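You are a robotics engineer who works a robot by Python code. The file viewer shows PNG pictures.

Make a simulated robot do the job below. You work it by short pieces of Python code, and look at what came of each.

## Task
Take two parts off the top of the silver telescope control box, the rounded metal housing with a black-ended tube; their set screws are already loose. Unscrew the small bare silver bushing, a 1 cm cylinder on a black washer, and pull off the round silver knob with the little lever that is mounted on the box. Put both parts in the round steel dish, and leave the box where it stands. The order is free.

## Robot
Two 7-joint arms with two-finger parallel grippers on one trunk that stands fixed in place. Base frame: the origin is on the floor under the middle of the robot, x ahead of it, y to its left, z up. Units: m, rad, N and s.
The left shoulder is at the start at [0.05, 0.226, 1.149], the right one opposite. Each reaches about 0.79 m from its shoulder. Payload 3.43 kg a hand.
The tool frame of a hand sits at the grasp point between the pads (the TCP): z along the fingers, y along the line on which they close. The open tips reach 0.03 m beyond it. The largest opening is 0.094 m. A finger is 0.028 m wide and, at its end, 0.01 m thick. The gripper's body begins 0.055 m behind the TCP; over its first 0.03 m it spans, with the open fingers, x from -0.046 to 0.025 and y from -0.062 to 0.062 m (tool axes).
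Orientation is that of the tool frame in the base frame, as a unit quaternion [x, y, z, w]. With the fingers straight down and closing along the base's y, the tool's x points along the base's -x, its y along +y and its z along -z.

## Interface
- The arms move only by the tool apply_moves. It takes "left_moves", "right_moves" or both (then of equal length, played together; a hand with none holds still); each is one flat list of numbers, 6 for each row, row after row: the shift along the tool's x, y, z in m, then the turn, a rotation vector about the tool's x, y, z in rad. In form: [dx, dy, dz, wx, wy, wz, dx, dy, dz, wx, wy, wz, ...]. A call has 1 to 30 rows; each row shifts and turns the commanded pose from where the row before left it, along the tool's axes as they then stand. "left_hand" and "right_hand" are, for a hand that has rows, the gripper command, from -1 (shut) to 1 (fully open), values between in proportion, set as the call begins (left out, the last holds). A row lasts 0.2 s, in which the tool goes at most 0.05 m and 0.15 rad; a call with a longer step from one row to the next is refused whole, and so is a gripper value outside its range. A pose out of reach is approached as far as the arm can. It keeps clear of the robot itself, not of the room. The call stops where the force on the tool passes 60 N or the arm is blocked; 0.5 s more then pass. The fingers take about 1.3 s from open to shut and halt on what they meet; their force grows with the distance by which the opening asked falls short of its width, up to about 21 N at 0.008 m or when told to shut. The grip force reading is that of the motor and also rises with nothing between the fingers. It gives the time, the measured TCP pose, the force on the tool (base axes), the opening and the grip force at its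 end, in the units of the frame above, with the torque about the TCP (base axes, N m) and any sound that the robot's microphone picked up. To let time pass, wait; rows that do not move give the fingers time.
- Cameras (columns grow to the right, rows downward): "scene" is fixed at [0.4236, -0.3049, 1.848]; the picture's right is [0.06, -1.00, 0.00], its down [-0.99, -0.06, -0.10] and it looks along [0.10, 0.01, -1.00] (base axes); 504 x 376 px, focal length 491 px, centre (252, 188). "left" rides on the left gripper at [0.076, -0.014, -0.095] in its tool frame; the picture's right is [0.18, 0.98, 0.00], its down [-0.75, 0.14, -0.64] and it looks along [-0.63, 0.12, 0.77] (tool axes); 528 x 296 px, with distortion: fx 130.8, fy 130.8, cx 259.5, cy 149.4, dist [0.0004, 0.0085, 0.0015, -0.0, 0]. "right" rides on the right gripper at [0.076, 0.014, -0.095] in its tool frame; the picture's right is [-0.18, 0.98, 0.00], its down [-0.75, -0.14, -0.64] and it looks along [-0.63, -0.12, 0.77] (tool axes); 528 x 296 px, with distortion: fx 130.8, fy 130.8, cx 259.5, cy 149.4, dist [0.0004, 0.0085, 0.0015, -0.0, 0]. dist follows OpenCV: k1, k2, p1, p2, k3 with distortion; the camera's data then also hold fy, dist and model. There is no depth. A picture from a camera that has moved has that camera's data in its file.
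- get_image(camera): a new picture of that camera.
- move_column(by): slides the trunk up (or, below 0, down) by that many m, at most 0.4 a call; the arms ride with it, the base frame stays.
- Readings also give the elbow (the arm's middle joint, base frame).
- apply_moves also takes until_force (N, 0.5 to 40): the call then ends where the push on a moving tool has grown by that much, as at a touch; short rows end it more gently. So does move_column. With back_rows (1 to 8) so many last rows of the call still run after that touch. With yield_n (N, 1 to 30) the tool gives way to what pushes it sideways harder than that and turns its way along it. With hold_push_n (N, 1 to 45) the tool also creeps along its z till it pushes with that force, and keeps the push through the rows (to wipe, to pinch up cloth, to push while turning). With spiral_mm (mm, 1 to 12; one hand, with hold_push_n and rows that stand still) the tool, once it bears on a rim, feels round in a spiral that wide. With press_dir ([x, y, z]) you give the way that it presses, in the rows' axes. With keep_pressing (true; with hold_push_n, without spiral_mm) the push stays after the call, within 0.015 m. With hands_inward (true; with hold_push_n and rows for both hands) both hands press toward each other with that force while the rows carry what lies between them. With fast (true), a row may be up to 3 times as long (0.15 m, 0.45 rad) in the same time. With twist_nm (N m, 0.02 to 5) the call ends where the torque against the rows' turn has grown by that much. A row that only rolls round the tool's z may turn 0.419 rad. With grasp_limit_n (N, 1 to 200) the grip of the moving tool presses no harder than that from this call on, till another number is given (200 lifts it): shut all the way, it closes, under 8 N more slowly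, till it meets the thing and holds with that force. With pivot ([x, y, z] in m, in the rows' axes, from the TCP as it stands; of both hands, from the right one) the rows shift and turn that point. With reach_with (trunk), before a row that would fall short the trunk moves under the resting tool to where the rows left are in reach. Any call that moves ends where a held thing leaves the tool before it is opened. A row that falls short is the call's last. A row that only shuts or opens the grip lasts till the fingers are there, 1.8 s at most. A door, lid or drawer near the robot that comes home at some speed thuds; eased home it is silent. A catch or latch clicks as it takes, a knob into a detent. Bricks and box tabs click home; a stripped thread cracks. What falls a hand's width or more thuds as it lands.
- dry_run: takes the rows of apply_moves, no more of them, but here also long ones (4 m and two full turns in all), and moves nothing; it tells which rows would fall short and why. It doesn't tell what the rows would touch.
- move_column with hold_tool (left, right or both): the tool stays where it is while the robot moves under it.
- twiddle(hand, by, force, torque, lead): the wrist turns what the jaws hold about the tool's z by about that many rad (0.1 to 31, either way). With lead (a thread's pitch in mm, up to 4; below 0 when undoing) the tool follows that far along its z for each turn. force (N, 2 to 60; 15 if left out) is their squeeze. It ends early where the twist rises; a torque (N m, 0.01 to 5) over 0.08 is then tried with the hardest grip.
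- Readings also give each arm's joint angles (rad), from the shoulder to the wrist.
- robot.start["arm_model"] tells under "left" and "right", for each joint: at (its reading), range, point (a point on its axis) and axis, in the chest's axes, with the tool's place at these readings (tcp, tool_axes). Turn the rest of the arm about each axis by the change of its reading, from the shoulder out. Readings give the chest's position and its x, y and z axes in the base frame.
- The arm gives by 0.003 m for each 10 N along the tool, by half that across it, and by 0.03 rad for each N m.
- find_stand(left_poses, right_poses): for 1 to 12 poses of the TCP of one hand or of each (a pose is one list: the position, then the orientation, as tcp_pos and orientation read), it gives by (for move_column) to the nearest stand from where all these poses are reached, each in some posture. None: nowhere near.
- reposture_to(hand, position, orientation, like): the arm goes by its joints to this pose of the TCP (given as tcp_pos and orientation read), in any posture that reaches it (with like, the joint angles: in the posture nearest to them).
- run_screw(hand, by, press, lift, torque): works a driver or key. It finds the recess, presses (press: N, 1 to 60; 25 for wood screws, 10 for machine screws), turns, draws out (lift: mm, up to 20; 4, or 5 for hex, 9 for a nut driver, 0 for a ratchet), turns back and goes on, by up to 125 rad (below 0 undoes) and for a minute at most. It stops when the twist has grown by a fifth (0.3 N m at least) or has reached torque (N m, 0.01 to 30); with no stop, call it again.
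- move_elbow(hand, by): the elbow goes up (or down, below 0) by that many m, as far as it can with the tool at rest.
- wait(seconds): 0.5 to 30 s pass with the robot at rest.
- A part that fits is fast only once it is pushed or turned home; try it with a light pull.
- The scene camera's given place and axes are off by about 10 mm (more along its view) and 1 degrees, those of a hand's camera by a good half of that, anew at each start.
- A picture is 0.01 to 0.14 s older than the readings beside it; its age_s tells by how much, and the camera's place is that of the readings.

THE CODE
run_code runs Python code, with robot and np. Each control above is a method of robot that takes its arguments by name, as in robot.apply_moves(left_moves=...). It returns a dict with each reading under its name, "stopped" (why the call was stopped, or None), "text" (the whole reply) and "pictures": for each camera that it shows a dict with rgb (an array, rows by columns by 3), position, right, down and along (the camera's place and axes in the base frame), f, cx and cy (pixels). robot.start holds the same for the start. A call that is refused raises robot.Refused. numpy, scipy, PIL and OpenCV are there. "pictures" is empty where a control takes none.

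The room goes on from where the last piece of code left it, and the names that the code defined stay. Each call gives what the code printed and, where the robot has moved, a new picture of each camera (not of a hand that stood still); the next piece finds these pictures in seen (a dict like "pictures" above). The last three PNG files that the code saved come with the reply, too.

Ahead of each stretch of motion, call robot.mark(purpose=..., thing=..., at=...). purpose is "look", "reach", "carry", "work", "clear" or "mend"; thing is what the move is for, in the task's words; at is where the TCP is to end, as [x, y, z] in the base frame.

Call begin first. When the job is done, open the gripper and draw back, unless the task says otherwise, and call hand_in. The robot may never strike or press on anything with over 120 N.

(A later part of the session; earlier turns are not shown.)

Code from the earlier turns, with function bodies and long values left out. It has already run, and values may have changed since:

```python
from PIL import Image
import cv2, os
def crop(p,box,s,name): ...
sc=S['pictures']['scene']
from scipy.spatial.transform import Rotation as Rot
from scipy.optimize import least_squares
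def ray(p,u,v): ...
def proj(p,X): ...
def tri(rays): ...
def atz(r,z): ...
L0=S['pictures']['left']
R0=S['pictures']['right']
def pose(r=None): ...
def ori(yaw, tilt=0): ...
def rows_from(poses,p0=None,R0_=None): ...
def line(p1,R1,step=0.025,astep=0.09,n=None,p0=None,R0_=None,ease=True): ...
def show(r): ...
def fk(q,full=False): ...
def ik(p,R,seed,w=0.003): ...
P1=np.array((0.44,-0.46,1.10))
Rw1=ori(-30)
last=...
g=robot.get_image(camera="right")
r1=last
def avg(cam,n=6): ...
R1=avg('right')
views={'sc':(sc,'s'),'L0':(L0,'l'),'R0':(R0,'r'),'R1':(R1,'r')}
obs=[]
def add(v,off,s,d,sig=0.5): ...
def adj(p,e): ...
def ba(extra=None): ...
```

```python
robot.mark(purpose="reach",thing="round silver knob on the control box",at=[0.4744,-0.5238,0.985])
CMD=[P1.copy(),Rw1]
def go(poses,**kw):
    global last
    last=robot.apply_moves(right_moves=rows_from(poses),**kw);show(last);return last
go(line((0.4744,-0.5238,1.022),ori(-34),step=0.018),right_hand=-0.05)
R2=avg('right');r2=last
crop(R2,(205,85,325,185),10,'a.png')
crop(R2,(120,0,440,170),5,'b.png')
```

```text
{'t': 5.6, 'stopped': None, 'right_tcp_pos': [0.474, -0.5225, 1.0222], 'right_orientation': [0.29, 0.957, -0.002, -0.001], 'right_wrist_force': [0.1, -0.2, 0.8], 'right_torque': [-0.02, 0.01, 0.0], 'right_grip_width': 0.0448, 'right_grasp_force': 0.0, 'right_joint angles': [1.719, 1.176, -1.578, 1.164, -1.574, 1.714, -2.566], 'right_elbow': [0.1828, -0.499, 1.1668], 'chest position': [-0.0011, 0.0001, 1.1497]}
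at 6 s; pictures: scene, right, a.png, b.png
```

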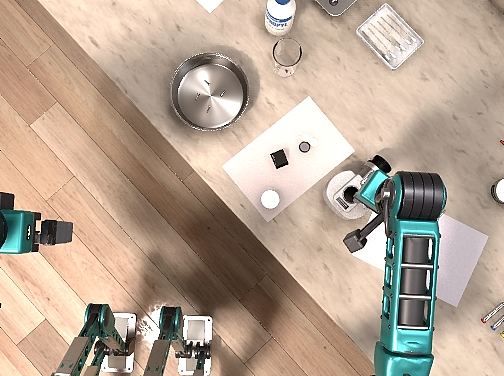

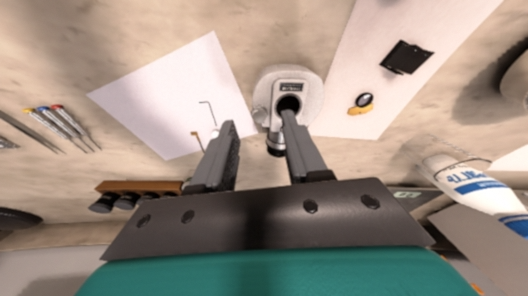

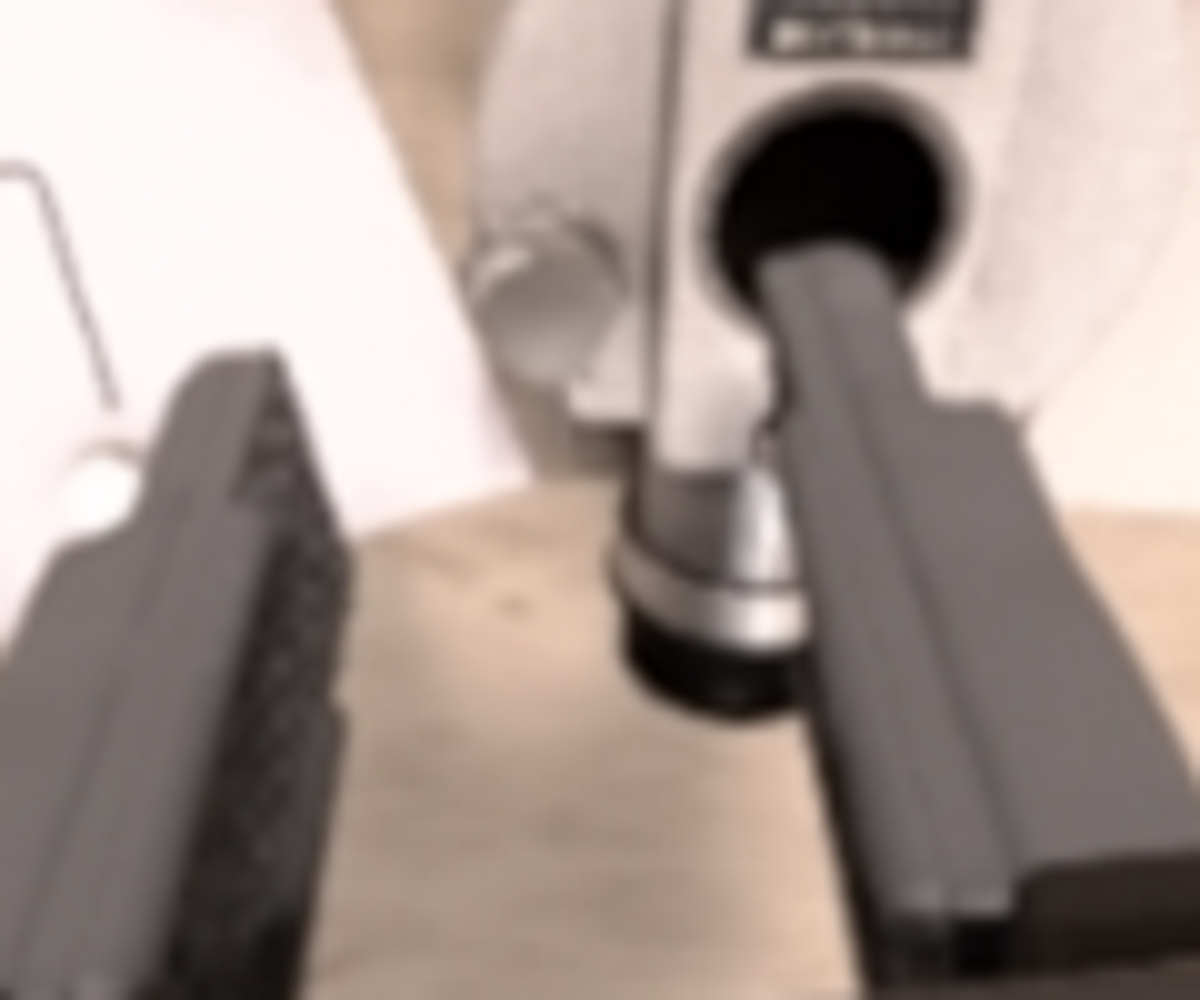

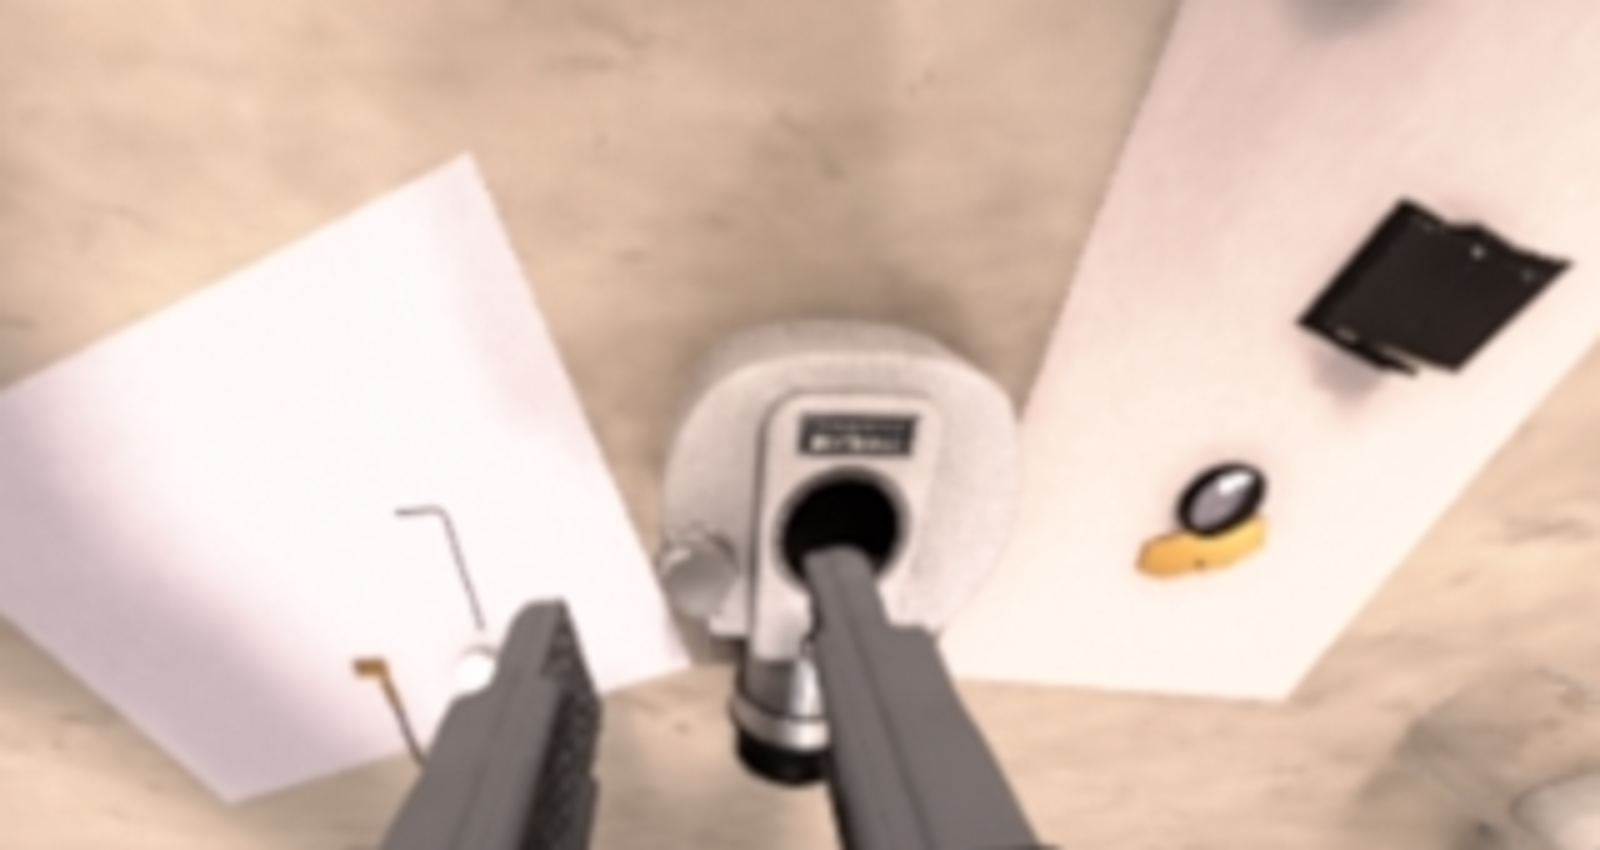

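```python
views['R2']=(R2,'r')
add('R2',(120,0),5,dict(tB1=(469,150),tB3=(229,804),tB4=(692,666),tA3=(1284,701),label=(858,435)))
add('R2',(205,85),10,dict(hole=(833,212),knob=(549,318)))
tips=[('R1',r1,-1,1,180+230/8,90+270/8),('R1',r1,1,1,180+1033/8,90+137/8),('R1',r1,-1,-1,180+310/8,90+436/8),
      ('R2',r2,-1,1,205+27.6,85+34.7),('R2',r2,1,1,205+75.5,85+26.0),('R2',r2,-1,-1,205+35.2,85+55.5)]
E,X=ba()
for v,r,sy,sx,u,w in tips:
    p,R=pose(r);V=adj(views[v][0],E['r']);o,d=ray(V,u,w);o=R.inv().apply(o-p);d=R.inv().apply(d)
    print(v,sy,sx,o+d*(0.03-o[2])/d[2],r['right_grip_width']/2)
for i,j in [(0,1),(3,4),(0,3),(1,4),(2,5)]:
    rs=[]
    for v,r,sy,sx,u,w in (tips[i],tips[j]):
        p,R=pose(r);V=adj(views[v][0],E['r']);o,d=ray(V,u,w);rs.append((R.inv().apply(o-p)-[0,sy*r['right_grip_width']/2,0],R.inv().apply(d)))
    print(tri(rs))
crop(R2,(243,95,283,135),25,'a.png')
```

```text
{'s': array([ 0.0038,  0.0059,  0.0003, -0.0116,  0.0082,  0.02  ]), 'l': array([ 0.0037, -0.0019, -0.0067,  0.0049, -0.0077, -0.0027]), 'r': array([-0.0025,  0.0023,  0.0067, -0.0107,  0.0075, -0.0048])} sd r [0.0021 0.0026 0.0029 0.003  0.0029 0.0038] table 0.9084243572804959 0.0037219916546800003
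bush [ 0.514  -0.5149  0.9654] [0.0024 0.0024 0.0038]
disc [ 0.479  -0.3464  0.9164] [0.0025 0.0023 0.0039]
dish [ 0.674  -0.225   0.9202] [0.0037 0.0032 0.0041]
hole [ 0.4918 -0.4922  0.9581] [0.0023 0.0022 0.0037]
knob [ 0.4741 -0.5233  0.9665] [0.0023 0.0024 0.0048]
label [ 0.4751 -0.476   0.9599] [0.0023 0.0022 0.0044]
tA1 [ 0.4364 -0.3439  0.9084] [0.0024 0.0022 0.0037]
tA2 [ 0.5805 -0.5067  0.9084] [0.0027 0.0025 0.0037]
tA3 [ 0.6851 -0.4148  0.9085] [0.0033 0.0028 0.0037]
tA4 [ 0.5397 -0.2517  0.9084] [0.0029 0.0026 0.0037]
tB1 [ 0.3809 -0.5067  0.9084] [0.0019 0.0019 0.0037]
tB2 [ 0.2915 -0.7063  0.9084] [0.0017 0.0021 0.0037]
tB3 [ 0.4271 -0.7667  0.9084] [0.002  0.0025 0.0037]
tB4 [ 0.5174 -0.5681  0.9084] [0.0024 0.0023 0.0037]
tC [ 0.8445 -0.2146  0.9084] [0.0046 0.0037 0.0037]
rms 0.5529304218360145 [('L0', 'tA1', array([ 0.2, -1.5])), ('R1', 'bush', array([ 0.6, -2. ]))]
R1 -1 1 [ 0.0142 -0.0508  0.03  ] 0.047
R1 1 1 [0.0141 0.0506 0.03  ] 0.047
R1 -1 -1 [-0.0137 -0.0509  0.03  ] 0.047
R2 -1 1 [ 0.0137 -0.0258  0.03  ] 0.0224
R2 1 1 [0.0144 0.0227 0.03  ] 0.0224
R2 -1 -1 [-0.0131 -0.0253  0.03  ] 0.0224
(array([0.0184, 0.0008, 0.0212]), [3.3292738684184376e-05, 3.329273868417377e-05])
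(array([ 0.0183, -0.0005,  0.021 ]), [0.0003008143709403741, 0.00030081437094036983])
(array([ 0.0151, -0.0026,  0.0276]), [0.00024101887245362656, 0.00024101887245362114])
(array([ 0.0214, -0.0011,  0.0151]), [8.693661347015283e-05, 8.693661347014364e-05])
(array([-0.0105, -0.0016,  0.0259]), [0.00023525316329040362, 0.0002352531632904067])
at 6 s; pictures: a.png
```

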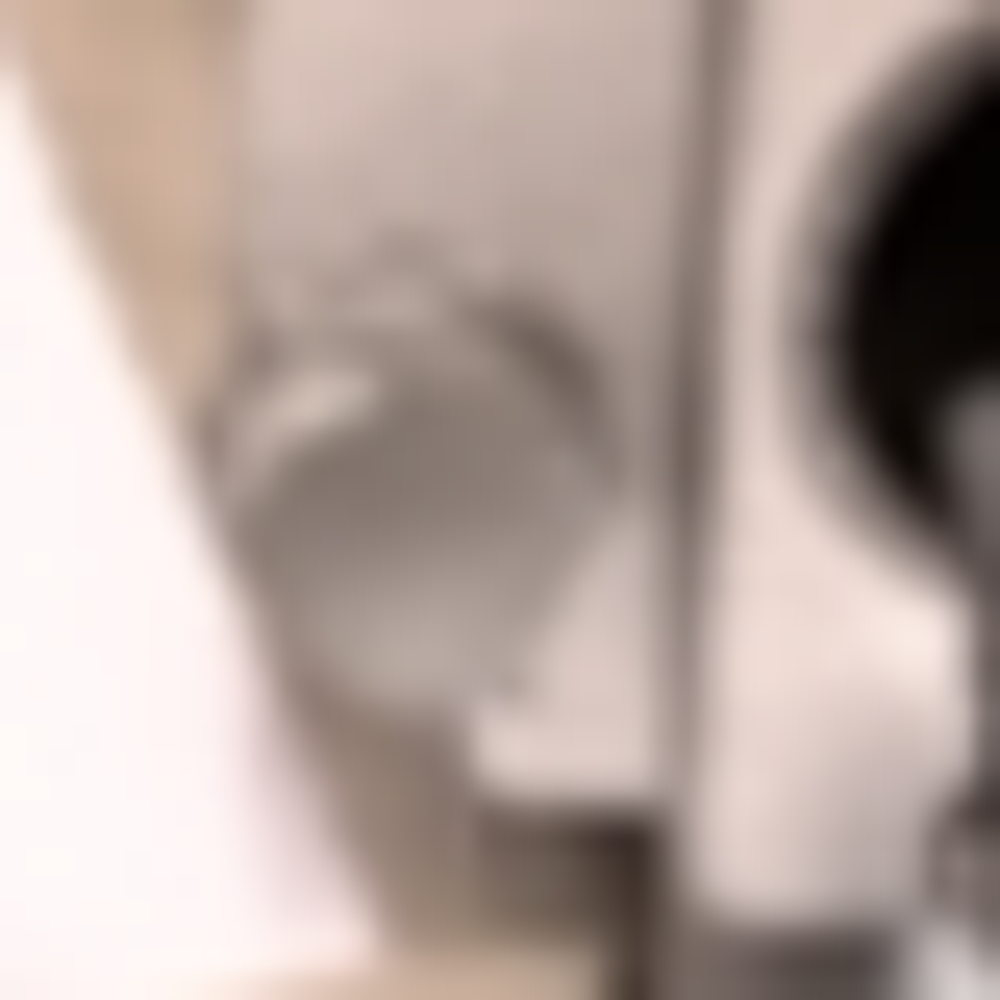

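```python
def sharp(p,box,s,name,amt=1.5,pts=(),gain=None):
    a=p['rgb'].astype(np.float32);a=a+amt*(a-cv2.GaussianBlur(a,(0,0),1.0))
    if gain: a=(a-gain[0])*gain[1]
    im=Image.fromarray(np.clip(a,0,255).astype(np.uint8)).crop(box);im=np.array(im.resize((im.width*s,im.height*s),Image.LANCZOS))
    for P,c in pts:
        for u,v in proj(p,P): cv2.circle(im,(int((u-box[0])*s),int((v-box[1])*s)),3,c,-1)
    Image.fromarray(im).save(name)
def circ(c,r,n=24): return np.array([np.array(c)+[r*np.cos(a),r*np.sin(a),0] for a in np.linspace(0,2*np.pi,n,endpoint=False)])
SC=adj(sc,E['s']);V2=adj(R2,E['r']);V1=adj(R1,E['r'])
lev=np.array([atz(ray(SC,374.5,196.5),z) for z in (0.955,0.96,0.965)]);print(lev-X['knob'])
pts=[(lev,(255,0,0)),(circ(X['knob'],0.009),(0,160,0))]
sharp(SC,(350,175,390,220),22,'a.png',amt=0,pts=pts)
sharp(V2,(243,95,283,140),22,'b.png',pts=pts)
sharp(V1,(230,110,275,155),22,'c.png',pts=pts)
```

```text
[[ 0.0163 -0.0118 -0.0115]
 [ 0.0158 -0.0106 -0.0065]
 [ 0.0154 -0.0093 -0.0015]]
at 6 s; pictures: a.png, b.png, c.png
```

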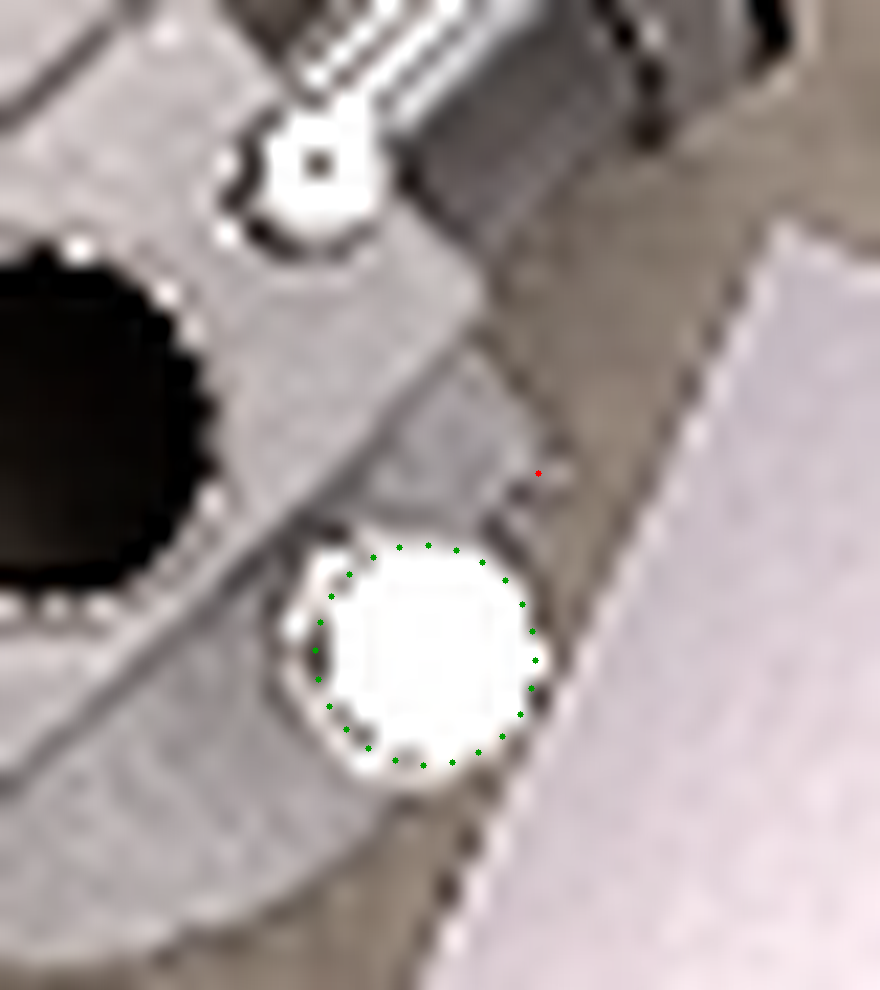

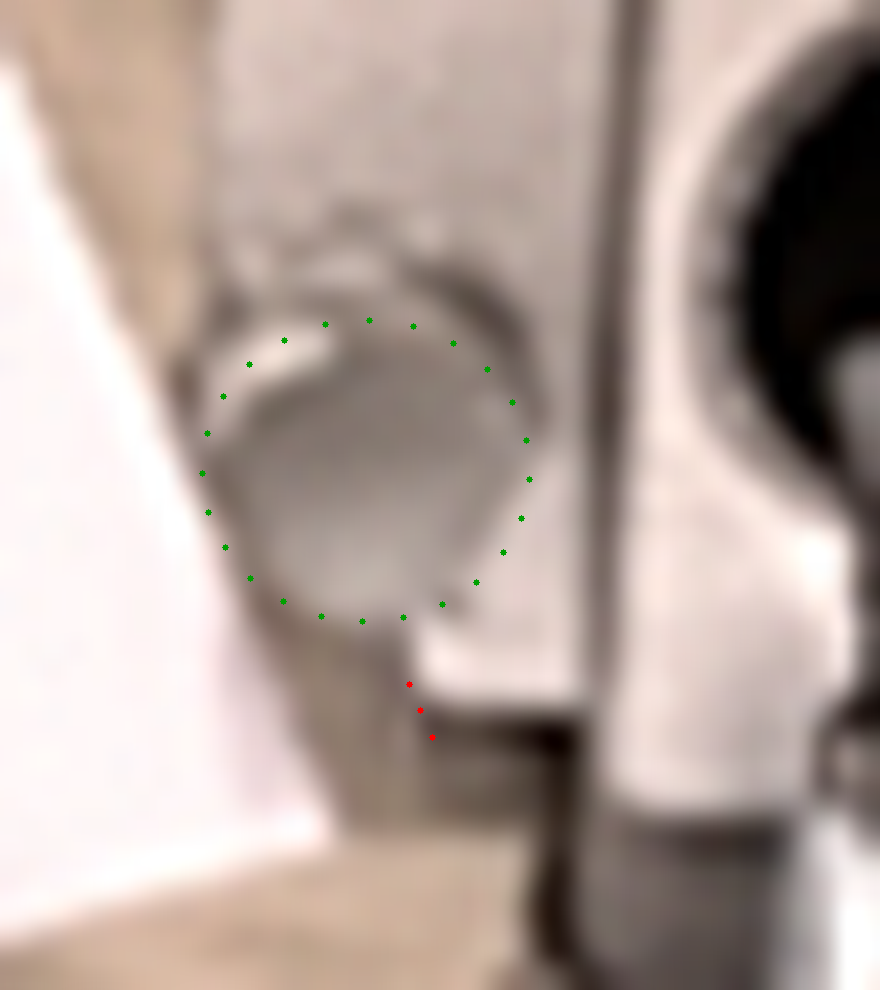

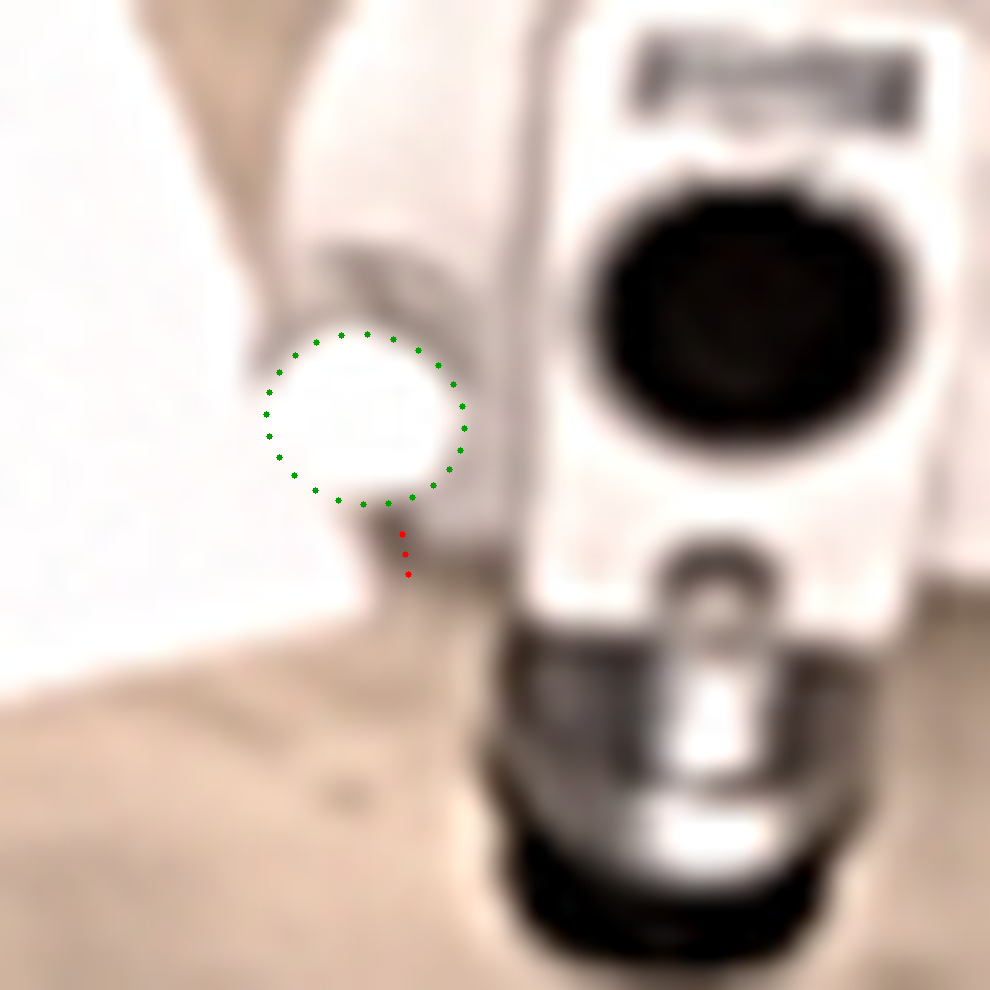

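```python
K=X['knob'].copy();RK=ori(-34)
robot.mark(purpose="reach",thing="round silver knob on the control box",at=[float(K[0]),float(K[1]),0.99])
ps=line((K[0],K[1],0.996),RK,n=6,ease=False)
zs=[0.994,0.9925]+list(np.arange(0.9915,0.9825,-0.001))
ps+=[((K[0],K[1],z),RK) for z in zs]
ps+=[((K[0],K[1],zs[-1]+0.0015),RK)]
go(ps,right_hand=-0.32,until_force=3,back_rows=1)
print(last['text'])
R3=avg('right');r3=last
crop(R3,(205,85,325,185),10,'a.png')
```

```text
{'t': 9.7, 'stopped': None, 'right_tcp_pos': [0.4733, -0.5225, 0.9839], 'right_orientation': [0.293, 0.956, 0.001, 0.001], 'right_wrist_force': [0.2, 0.4, -0.3], 'right_torque': [0.01, 0.01, 0.02], 'right_grip_width': 0.032, 'right_grasp_force': 0.1, 'right_joint angles': [1.637, 1.194, -1.587, 1.183, -1.564, 1.618, -2.557], 'right_elbow': [0.1802, -0.503, 1.1556], 'chest position': [-0.0011, 0.0001, 1.1497]}
t: 9.7
left_tcp_pos: [0.4097, -0.0039, 1.1748]
left_orientation: [0.0, 1.0, 0.0, 0.001]
left_wrist_force: [0.3, -0.1, 0.3]
left_torque: [-0.02, -0.01, 0.0]
left_grip_width: 0.0942
left_grasp_force: 0.0
left_joint angles: [2.044, 0.195, -1.477, 1.426, -1.127, 1.806, -1.834]
left_elbow: [0.317, 0.2634, 1.2875]
right_tcp_pos: [0.4733, -0.5225, 0.9839]
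right_orientation: [0.293, 0.956, 0.001, 0.001]
right_wrist_force: [0.2, 0.4, -0.3]
right_torque: [0.01, 0.01, 0.02]
right_grip_width: 0.032
right_grasp_force: 0.1
right_joint angles: [1.637, 1.194, -1.587, 1.183, -1.564, 1.618, -2.557]
right_elbow: [0.1802, -0.503, 1.1556]
right joints allow a turn about the tool's z of: [5.411, -0.349]
trunk travel left (down, up): [-0.176, 0.091]
chest position: [-0.0011, 0.0001, 1.1497]
chest axes: [[1.0, 0.0, 0.0], [0.0, 1.0, 0.0], [0.0, 0.0, 1.0]]
at 10 s; pictures: scene, right, a.png
```

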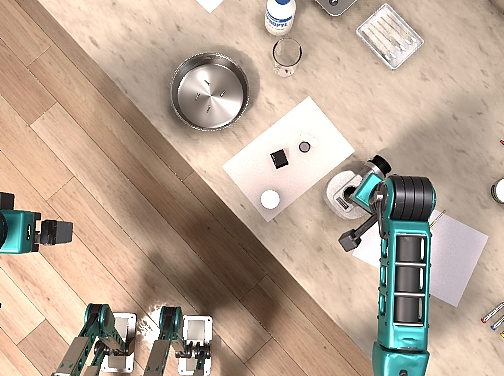

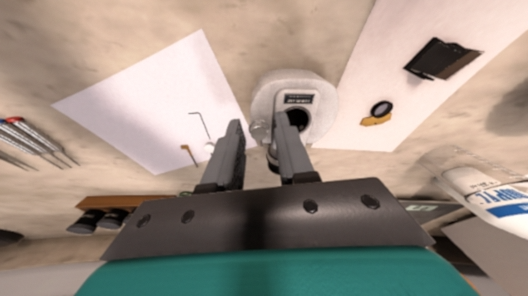

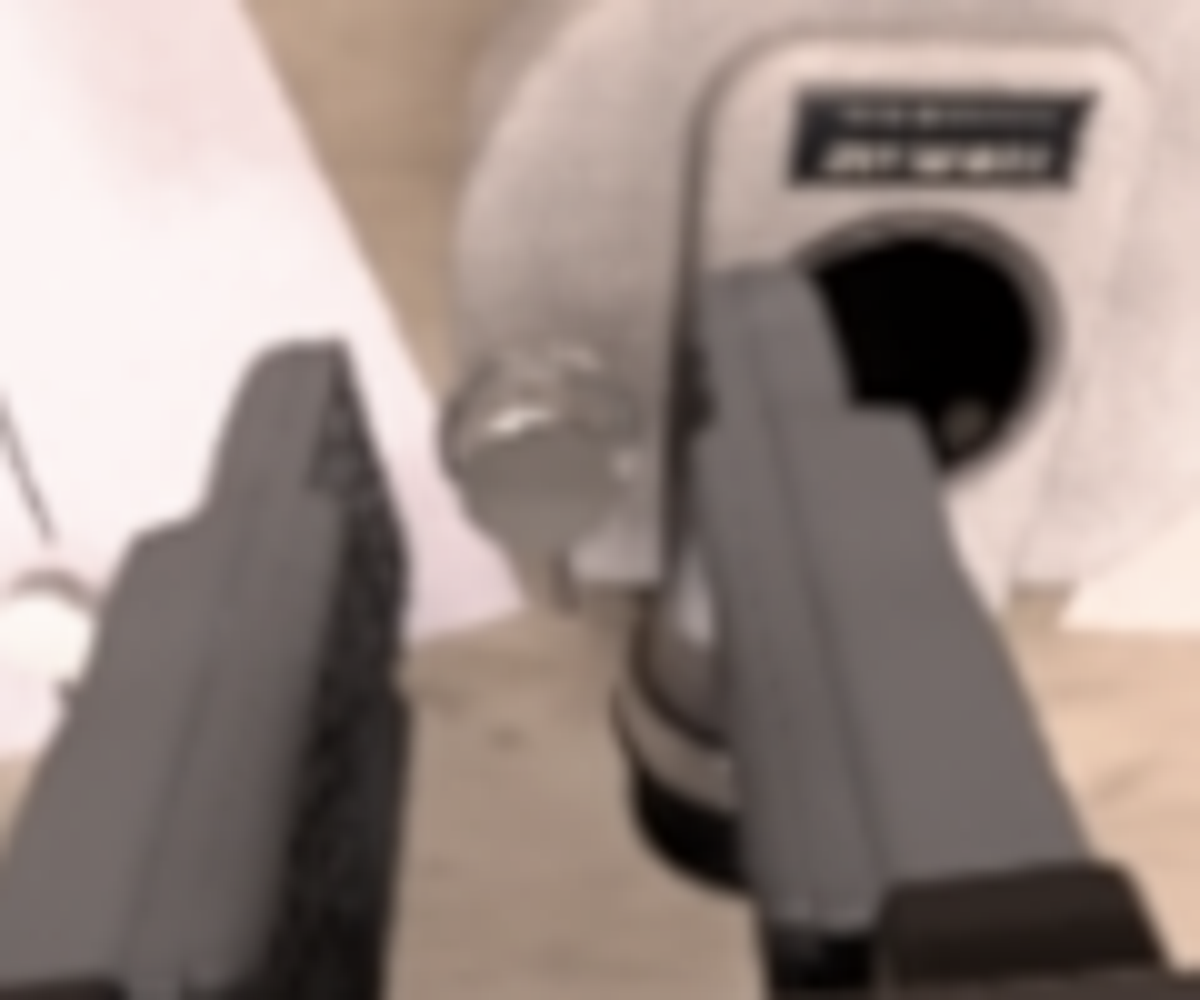

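```python
views['R3']=(R3,'r')
add('R3',(205,85),10,dict(knob=(540,487),tB4=(530,606),tA2=(1058,625),lab1=(797,91),lab2=(1098,91),lab3=(1069,187),lab4=(787,187)))
add('R2',(120,0),5,dict(lab1=(801,414),lab2=(920,414),lab3=(911,456),lab4=(798,454)))
E,X=ba()
tips+=[('R3',r3,-1,1,205+34.3,85+33.8),('R3',r3,1,1,205+69.5,85+27.5),('R3',r3,-1,-1,205+40.8,85+54.5)]
def tray(v,r,sy,u,w):
    p,R=pose(r);V=adj(views[v][0],E['r']);o,d=ray(V,u,w);return (R.inv().apply(o-p)-[0,sy*r['right_grip_width']/2,0],R.inv().apply(d))
for ids in [(0,3,6),(1,4,7),(2,5,8),(0,1,3,4,6,7)]:
    print(tri([tray(tips[i][0],tips[i][1],tips[i][2],tips[i][4],tips[i][5]) for i in ids]))
ims=[]
for p in (R1,R2,R3):
    sharp(p,(190,98,335,140),10,'t.png',amt=1.0);ims.append(np.array(Image.open('t.png')))
os.remove('t.png')
Image.fromarray(np.vstack(ims)).save('a.png')
crop(R3,(40,20,410,190),4,'b.png')
```

```text
{'s': array([ 0.001 ,  0.0057,  0.0013, -0.0113,  0.0112,  0.0207]), 'l': array([ 0.0039, -0.0017, -0.0062,  0.0045, -0.0082, -0.0026]), 'r': array([-0.0014,  0.0017,  0.0069, -0.0129,  0.0057, -0.0052])} sd r [0.002  0.0026 0.0028 0.0028 0.0028 0.0037] table 0.9080987296124441 0.0036347275651366826
bush [ 0.5143 -0.5145  0.9656] [0.0024 0.0024 0.0037]
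disc [ 0.4795 -0.3463  0.9163] [0.0025 0.0023 0.0038]
dish [ 0.6745 -0.2251  0.9196] [0.0037 0.0032 0.004 ]
hole [ 0.492  -0.4917  0.9583] [0.0023 0.0022 0.0036]
knob [ 0.4746 -0.5232  0.9654] [0.0022 0.0023 0.0041]
lab1 [ 0.4629 -0.4822  0.9625] [0.0031 0.0022 0.0079]
lab2 [ 0.4816 -0.4643  0.9593] [0.0034 0.0022 0.0065]
lab3 [ 0.4886 -0.4702  0.9571] [0.0036 0.0022 0.0066]
lab4 [ 0.4686 -0.4876  0.9627] [0.0032 0.0023 0.0073]
label [ 0.4754 -0.4755  0.9602] [0.0022 0.0021 0.0044]
tA1 [ 0.437  -0.3437  0.9081] [0.0023 0.0022 0.0036]
tA2 [ 0.5811 -0.5075  0.9081] [0.0027 0.0025 0.0036]
tA3 [ 0.6855 -0.4148  0.9082] [0.0032 0.0028 0.0036]
tA4 [ 0.5402 -0.2518  0.9081] [0.0029 0.0026 0.0036]
tB1 [ 0.3814 -0.5063  0.9081] [0.0019 0.0019 0.0036]
tB2 [ 0.2916 -0.7064  0.9081] [0.0017 0.002  0.0036]
tB3 [ 0.4273 -0.7671  0.9081] [0.002  0.0025 0.0036]
tB4 [ 0.5178 -0.5679  0.9081] [0.0023 0.0023 0.0036]
tC [ 0.8448 -0.215   0.908 ] [0.0045 0.0036 0.0036]
rms 0.6002224444706008 [('R0', 'dish', array([-0.6, -1.6])), ('R1', 'bush', array([ 0.5, -1.9]))]
(array([ 0.0156, -0.0007,  0.0256]), [0.0008431312854117128, 0.0004972545241821179, 0.001225504284628135])
(array([0.0193, 0.0007, 0.0186]), [0.00048377753587769846, 0.0008880262382906977, 0.0012352477733357358])
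(array([-0.0101, -0.0004,  0.0252]), [2.7285148473169916e-05, 0.0005011218854086049, 0.0004984828700206188])
(array([0.0179, 0.001 , 0.0211]), [0.0010185542330284048, 0.0008277132166872168, 0.0006256194915869303, 0.0010634047099255675, 0.0013630579484558288, 0.001026204385996633])
at 10 s; pictures: a.png, b.png
```

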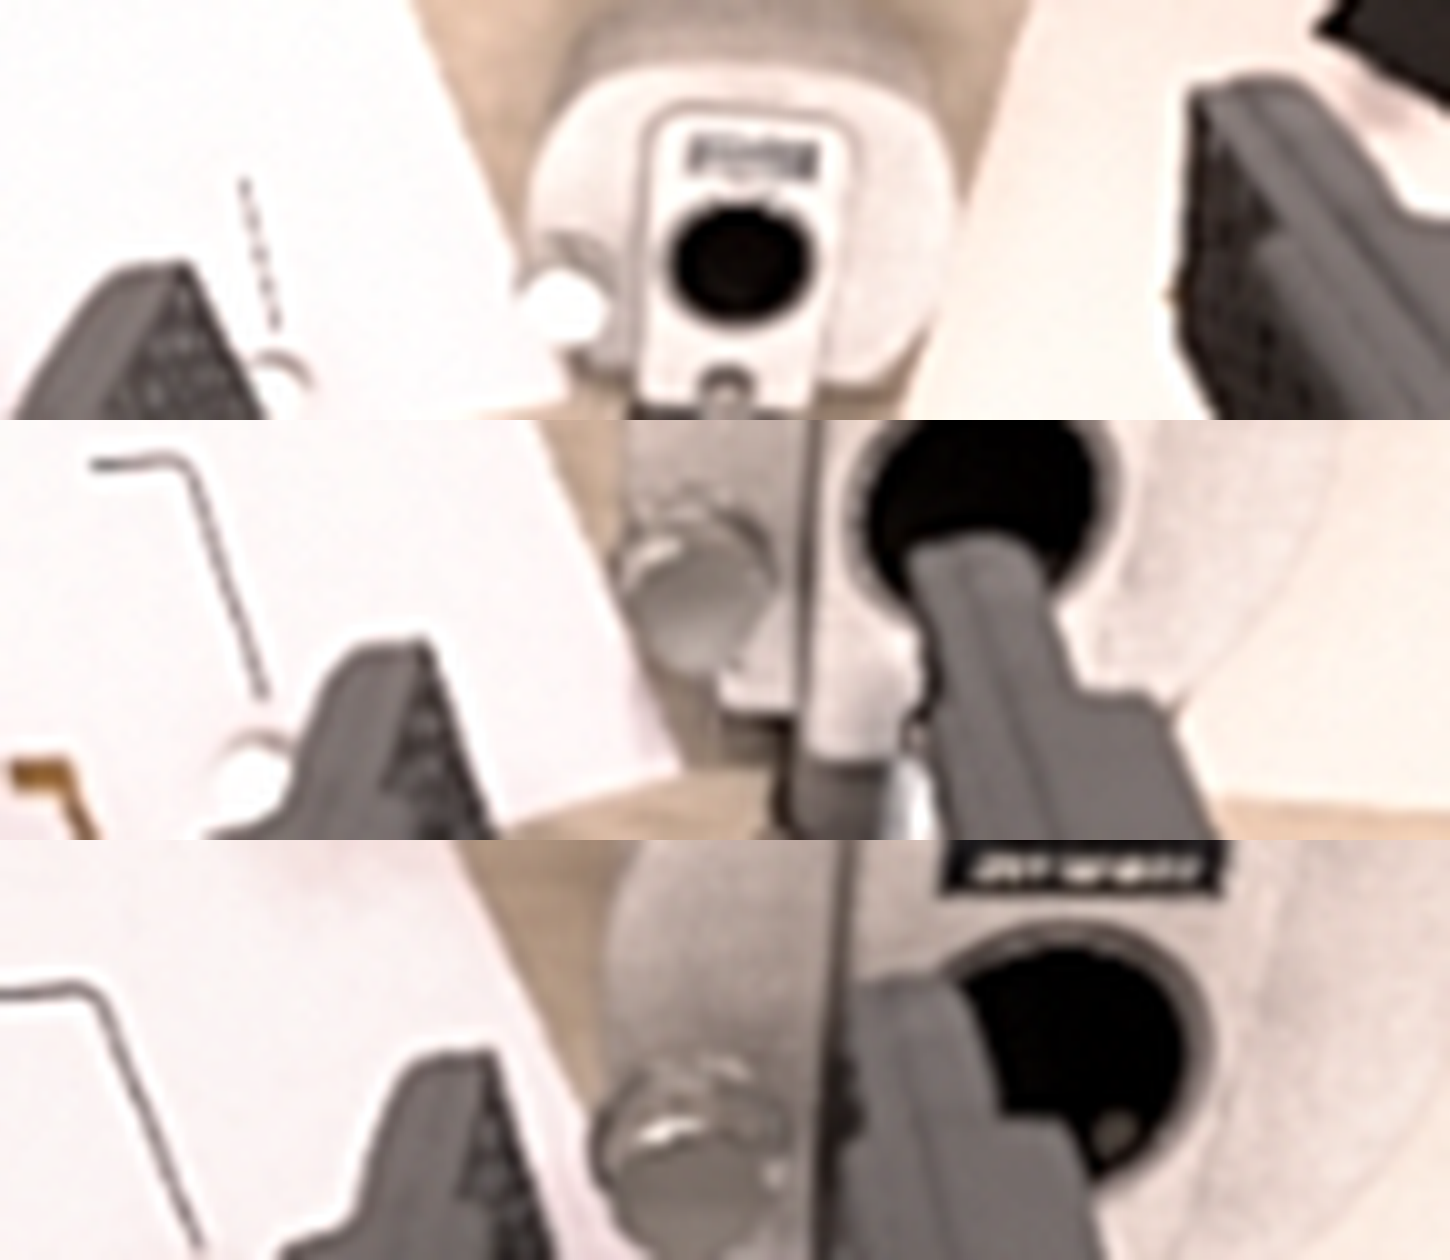

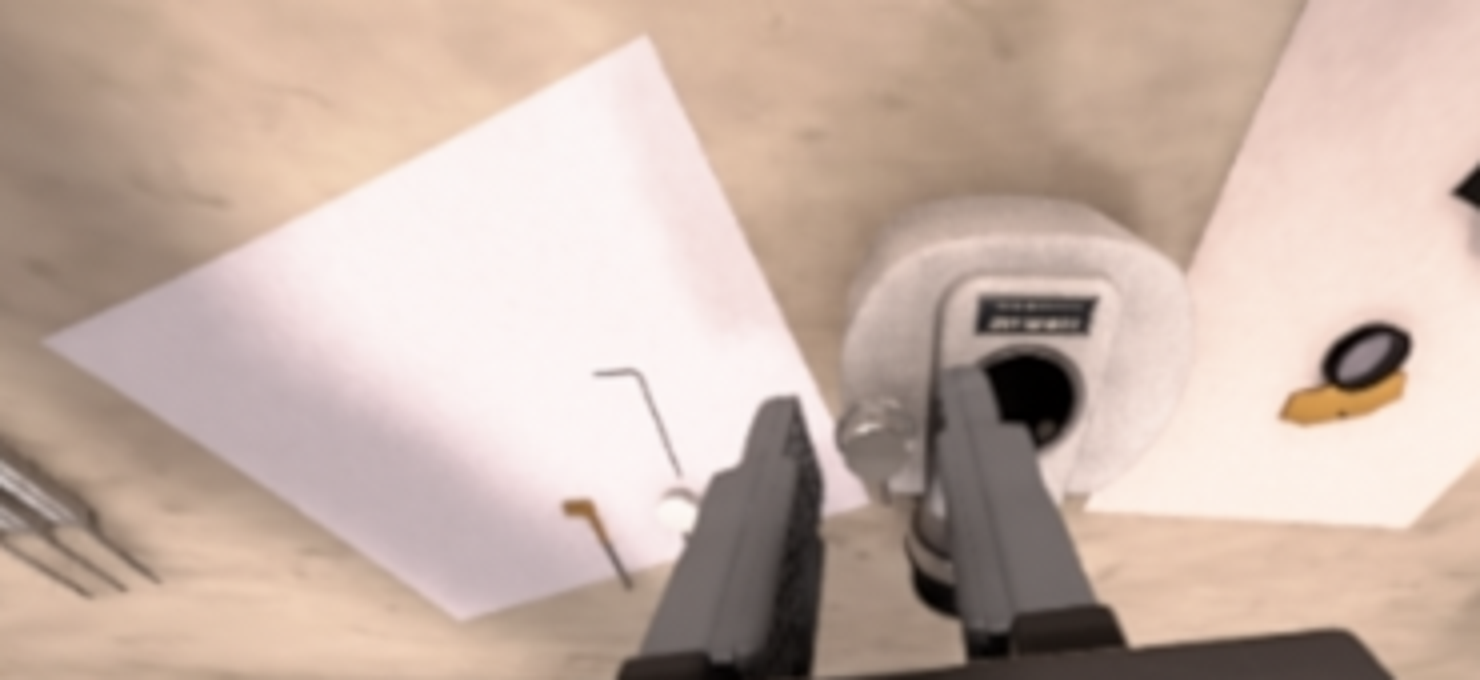

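```python
robot.mark(purpose="reach",thing="round silver knob on the control box",at=[0.476,-0.5243,0.98])
rows=[-0.0015,0,0.001,0,0,0]*2+[0,0,0.001,0,0,0]*7+[0,0,-0.0012,0,0,0]
last=robot.apply_moves(right_moves=rows,until_force=3,back_rows=1);show(last)
R4=avg('right');r4=last
crop(R4,(205,85,325,185),10,'a.png')
```

```text
{'t': 11.5, 'stopped': None, 'right_tcp_pos': [0.4781, -0.5252, 0.9823], 'right_orientation': [0.293, 0.956, 0.001, 0.001], 'right_wrist_force': [-1.1, -0.7, -0.4], 'right_torque': [-0.03, -0.04, -0.01], 'right_grip_width': 0.032, 'right_grasp_force': 0.0, 'right_joint angles': [1.635, 1.183, -1.585, 1.164, -1.564, 1.618, -2.566], 'right_elbow': [0.1806, -0.5016, 1.1567], 'chest position': [-0.0011, 0.0001, 1.1497]}
at 12 s; pictures: scene, a.png
```

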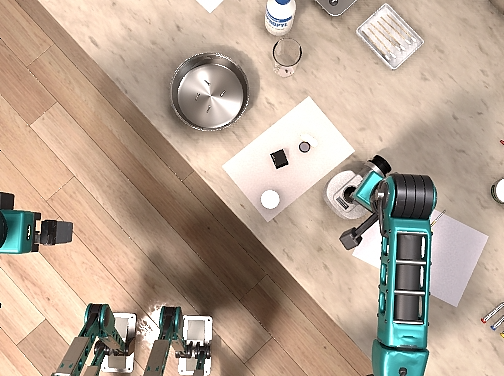

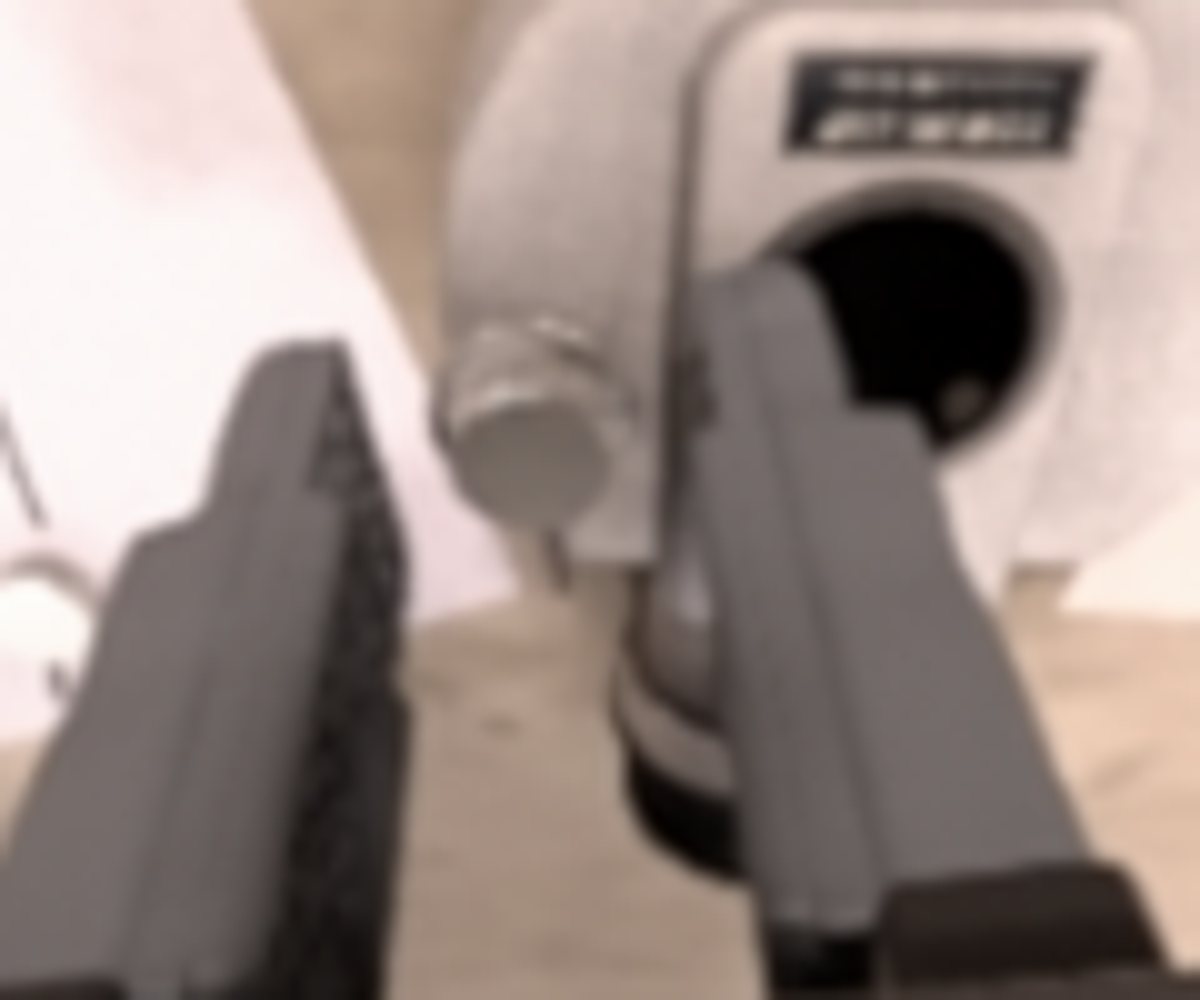

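```python
print(last['text'])
def show(r):
    print('\n'.join(l for l in r['text'].split('\n') if not l.startswith(('left_','chest','trunk'))))
```

```text
t: 11.5
left_tcp_pos: [0.4096, -0.0038, 1.1749]
left_orientation: [0.0, 1.0, 0.0, 0.001]
left_wrist_force: [-0.1, 0.4, -0.2]
left_torque: [0.02, -0.01, -0.04]
left_grip_width: 0.0942
left_grasp_force: 0.0
left_joint angles: [2.044, 0.195, -1.477, 1.426, -1.127, 1.806, -1.834]
left_elbow: [0.317, 0.2634, 1.2875]
right_tcp_pos: [0.4781, -0.5252, 0.9823]
right_orientation: [0.293, 0.956, 0.001, 0.001]
right_wrist_force: [-1.1, -0.7, -0.4]
right_torque: [-0.03, -0.04, -0.01]
right_grip_width: 0.032
right_grasp_force: 0.0
right_joint angles: [1.635, 1.183, -1.585, 1.164, -1.564, 1.618, -2.566]
right_elbow: [0.1806, -0.5016, 1.1567]
right joints allow a turn about the tool's z of: [5.411, -0.349]
a touch in row 4; it went on from row 10
trunk travel left (down, up): [-0.177, 0.09]
chest position: [-0.0011, 0.0001, 1.1497]
chest axes: [[1.0, 0.0, 0.0], [0.0, 1.0, 0.0], [0.0, 0.0, 1.0]]
at 12 s; pictures: none, as the robot has not moved
```

```python
robot.mark(purpose="work",thing="round silver knob, grip and pull off its shaft",at=[0.478,-0.525,1.0])
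last=robot.apply_moves(right_moves=[0]*6,right_hand=-1);show(last)
R5=avg('right');r5=last
crop(R5,(205,70,345,170),8,'a.png')
if 0.012<last['right_grip_width']<0.024:
    last=robot.apply_moves(right_moves=[0,0,-0.0015,0,0,0]*4);show(last)
    R6=avg('right');r6=last
    crop(R6,(205,70,345,170),8,'b.png')
```

```text
t: 12.3
right_tcp_pos: [0.4781, -0.5252, 0.9825]
right_orientation: [0.293, 0.956, 0.001, 0.001]
right_wrist_force: [0.4, 0.3, -0.2]
right_mean force: [-0.07, 0.24, 0.28]
right_torque: [0.04, -0.02, 0.0]
right_grip_width: 0.0162
right_grasp_force: 20.8
right_joint angles: [1.635, 1.183, -1.585, 1.164, -1.566, 1.618, -2.566]
right_elbow: [0.1806, -0.5016, 1.1567]
right joints allow a turn about the tool's z of: [5.411, -0.349]
t: 13.4
right_tcp_pos: [0.4763, -0.5255, 0.9892]
right_orientation: [0.293, 0.956, 0.001, 0.001]
right_wrist_force: [0.2, -0.8, -0.4]
right_torque: [0.0, -0.03, 0.01]
right_grip_width: 0.0161
right_grasp_force: 21.3
right_joint angles: [1.646, 1.182, -1.58, 1.159, -1.567, 1.634, -2.569]
right_elbow: [0.1822, -0.497, 1.1599]
right joints allow a turn about the tool's z of: [5.585, -0.349]
heard: pop
at 13 s; pictures: scene, right, a.png, b.png
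```

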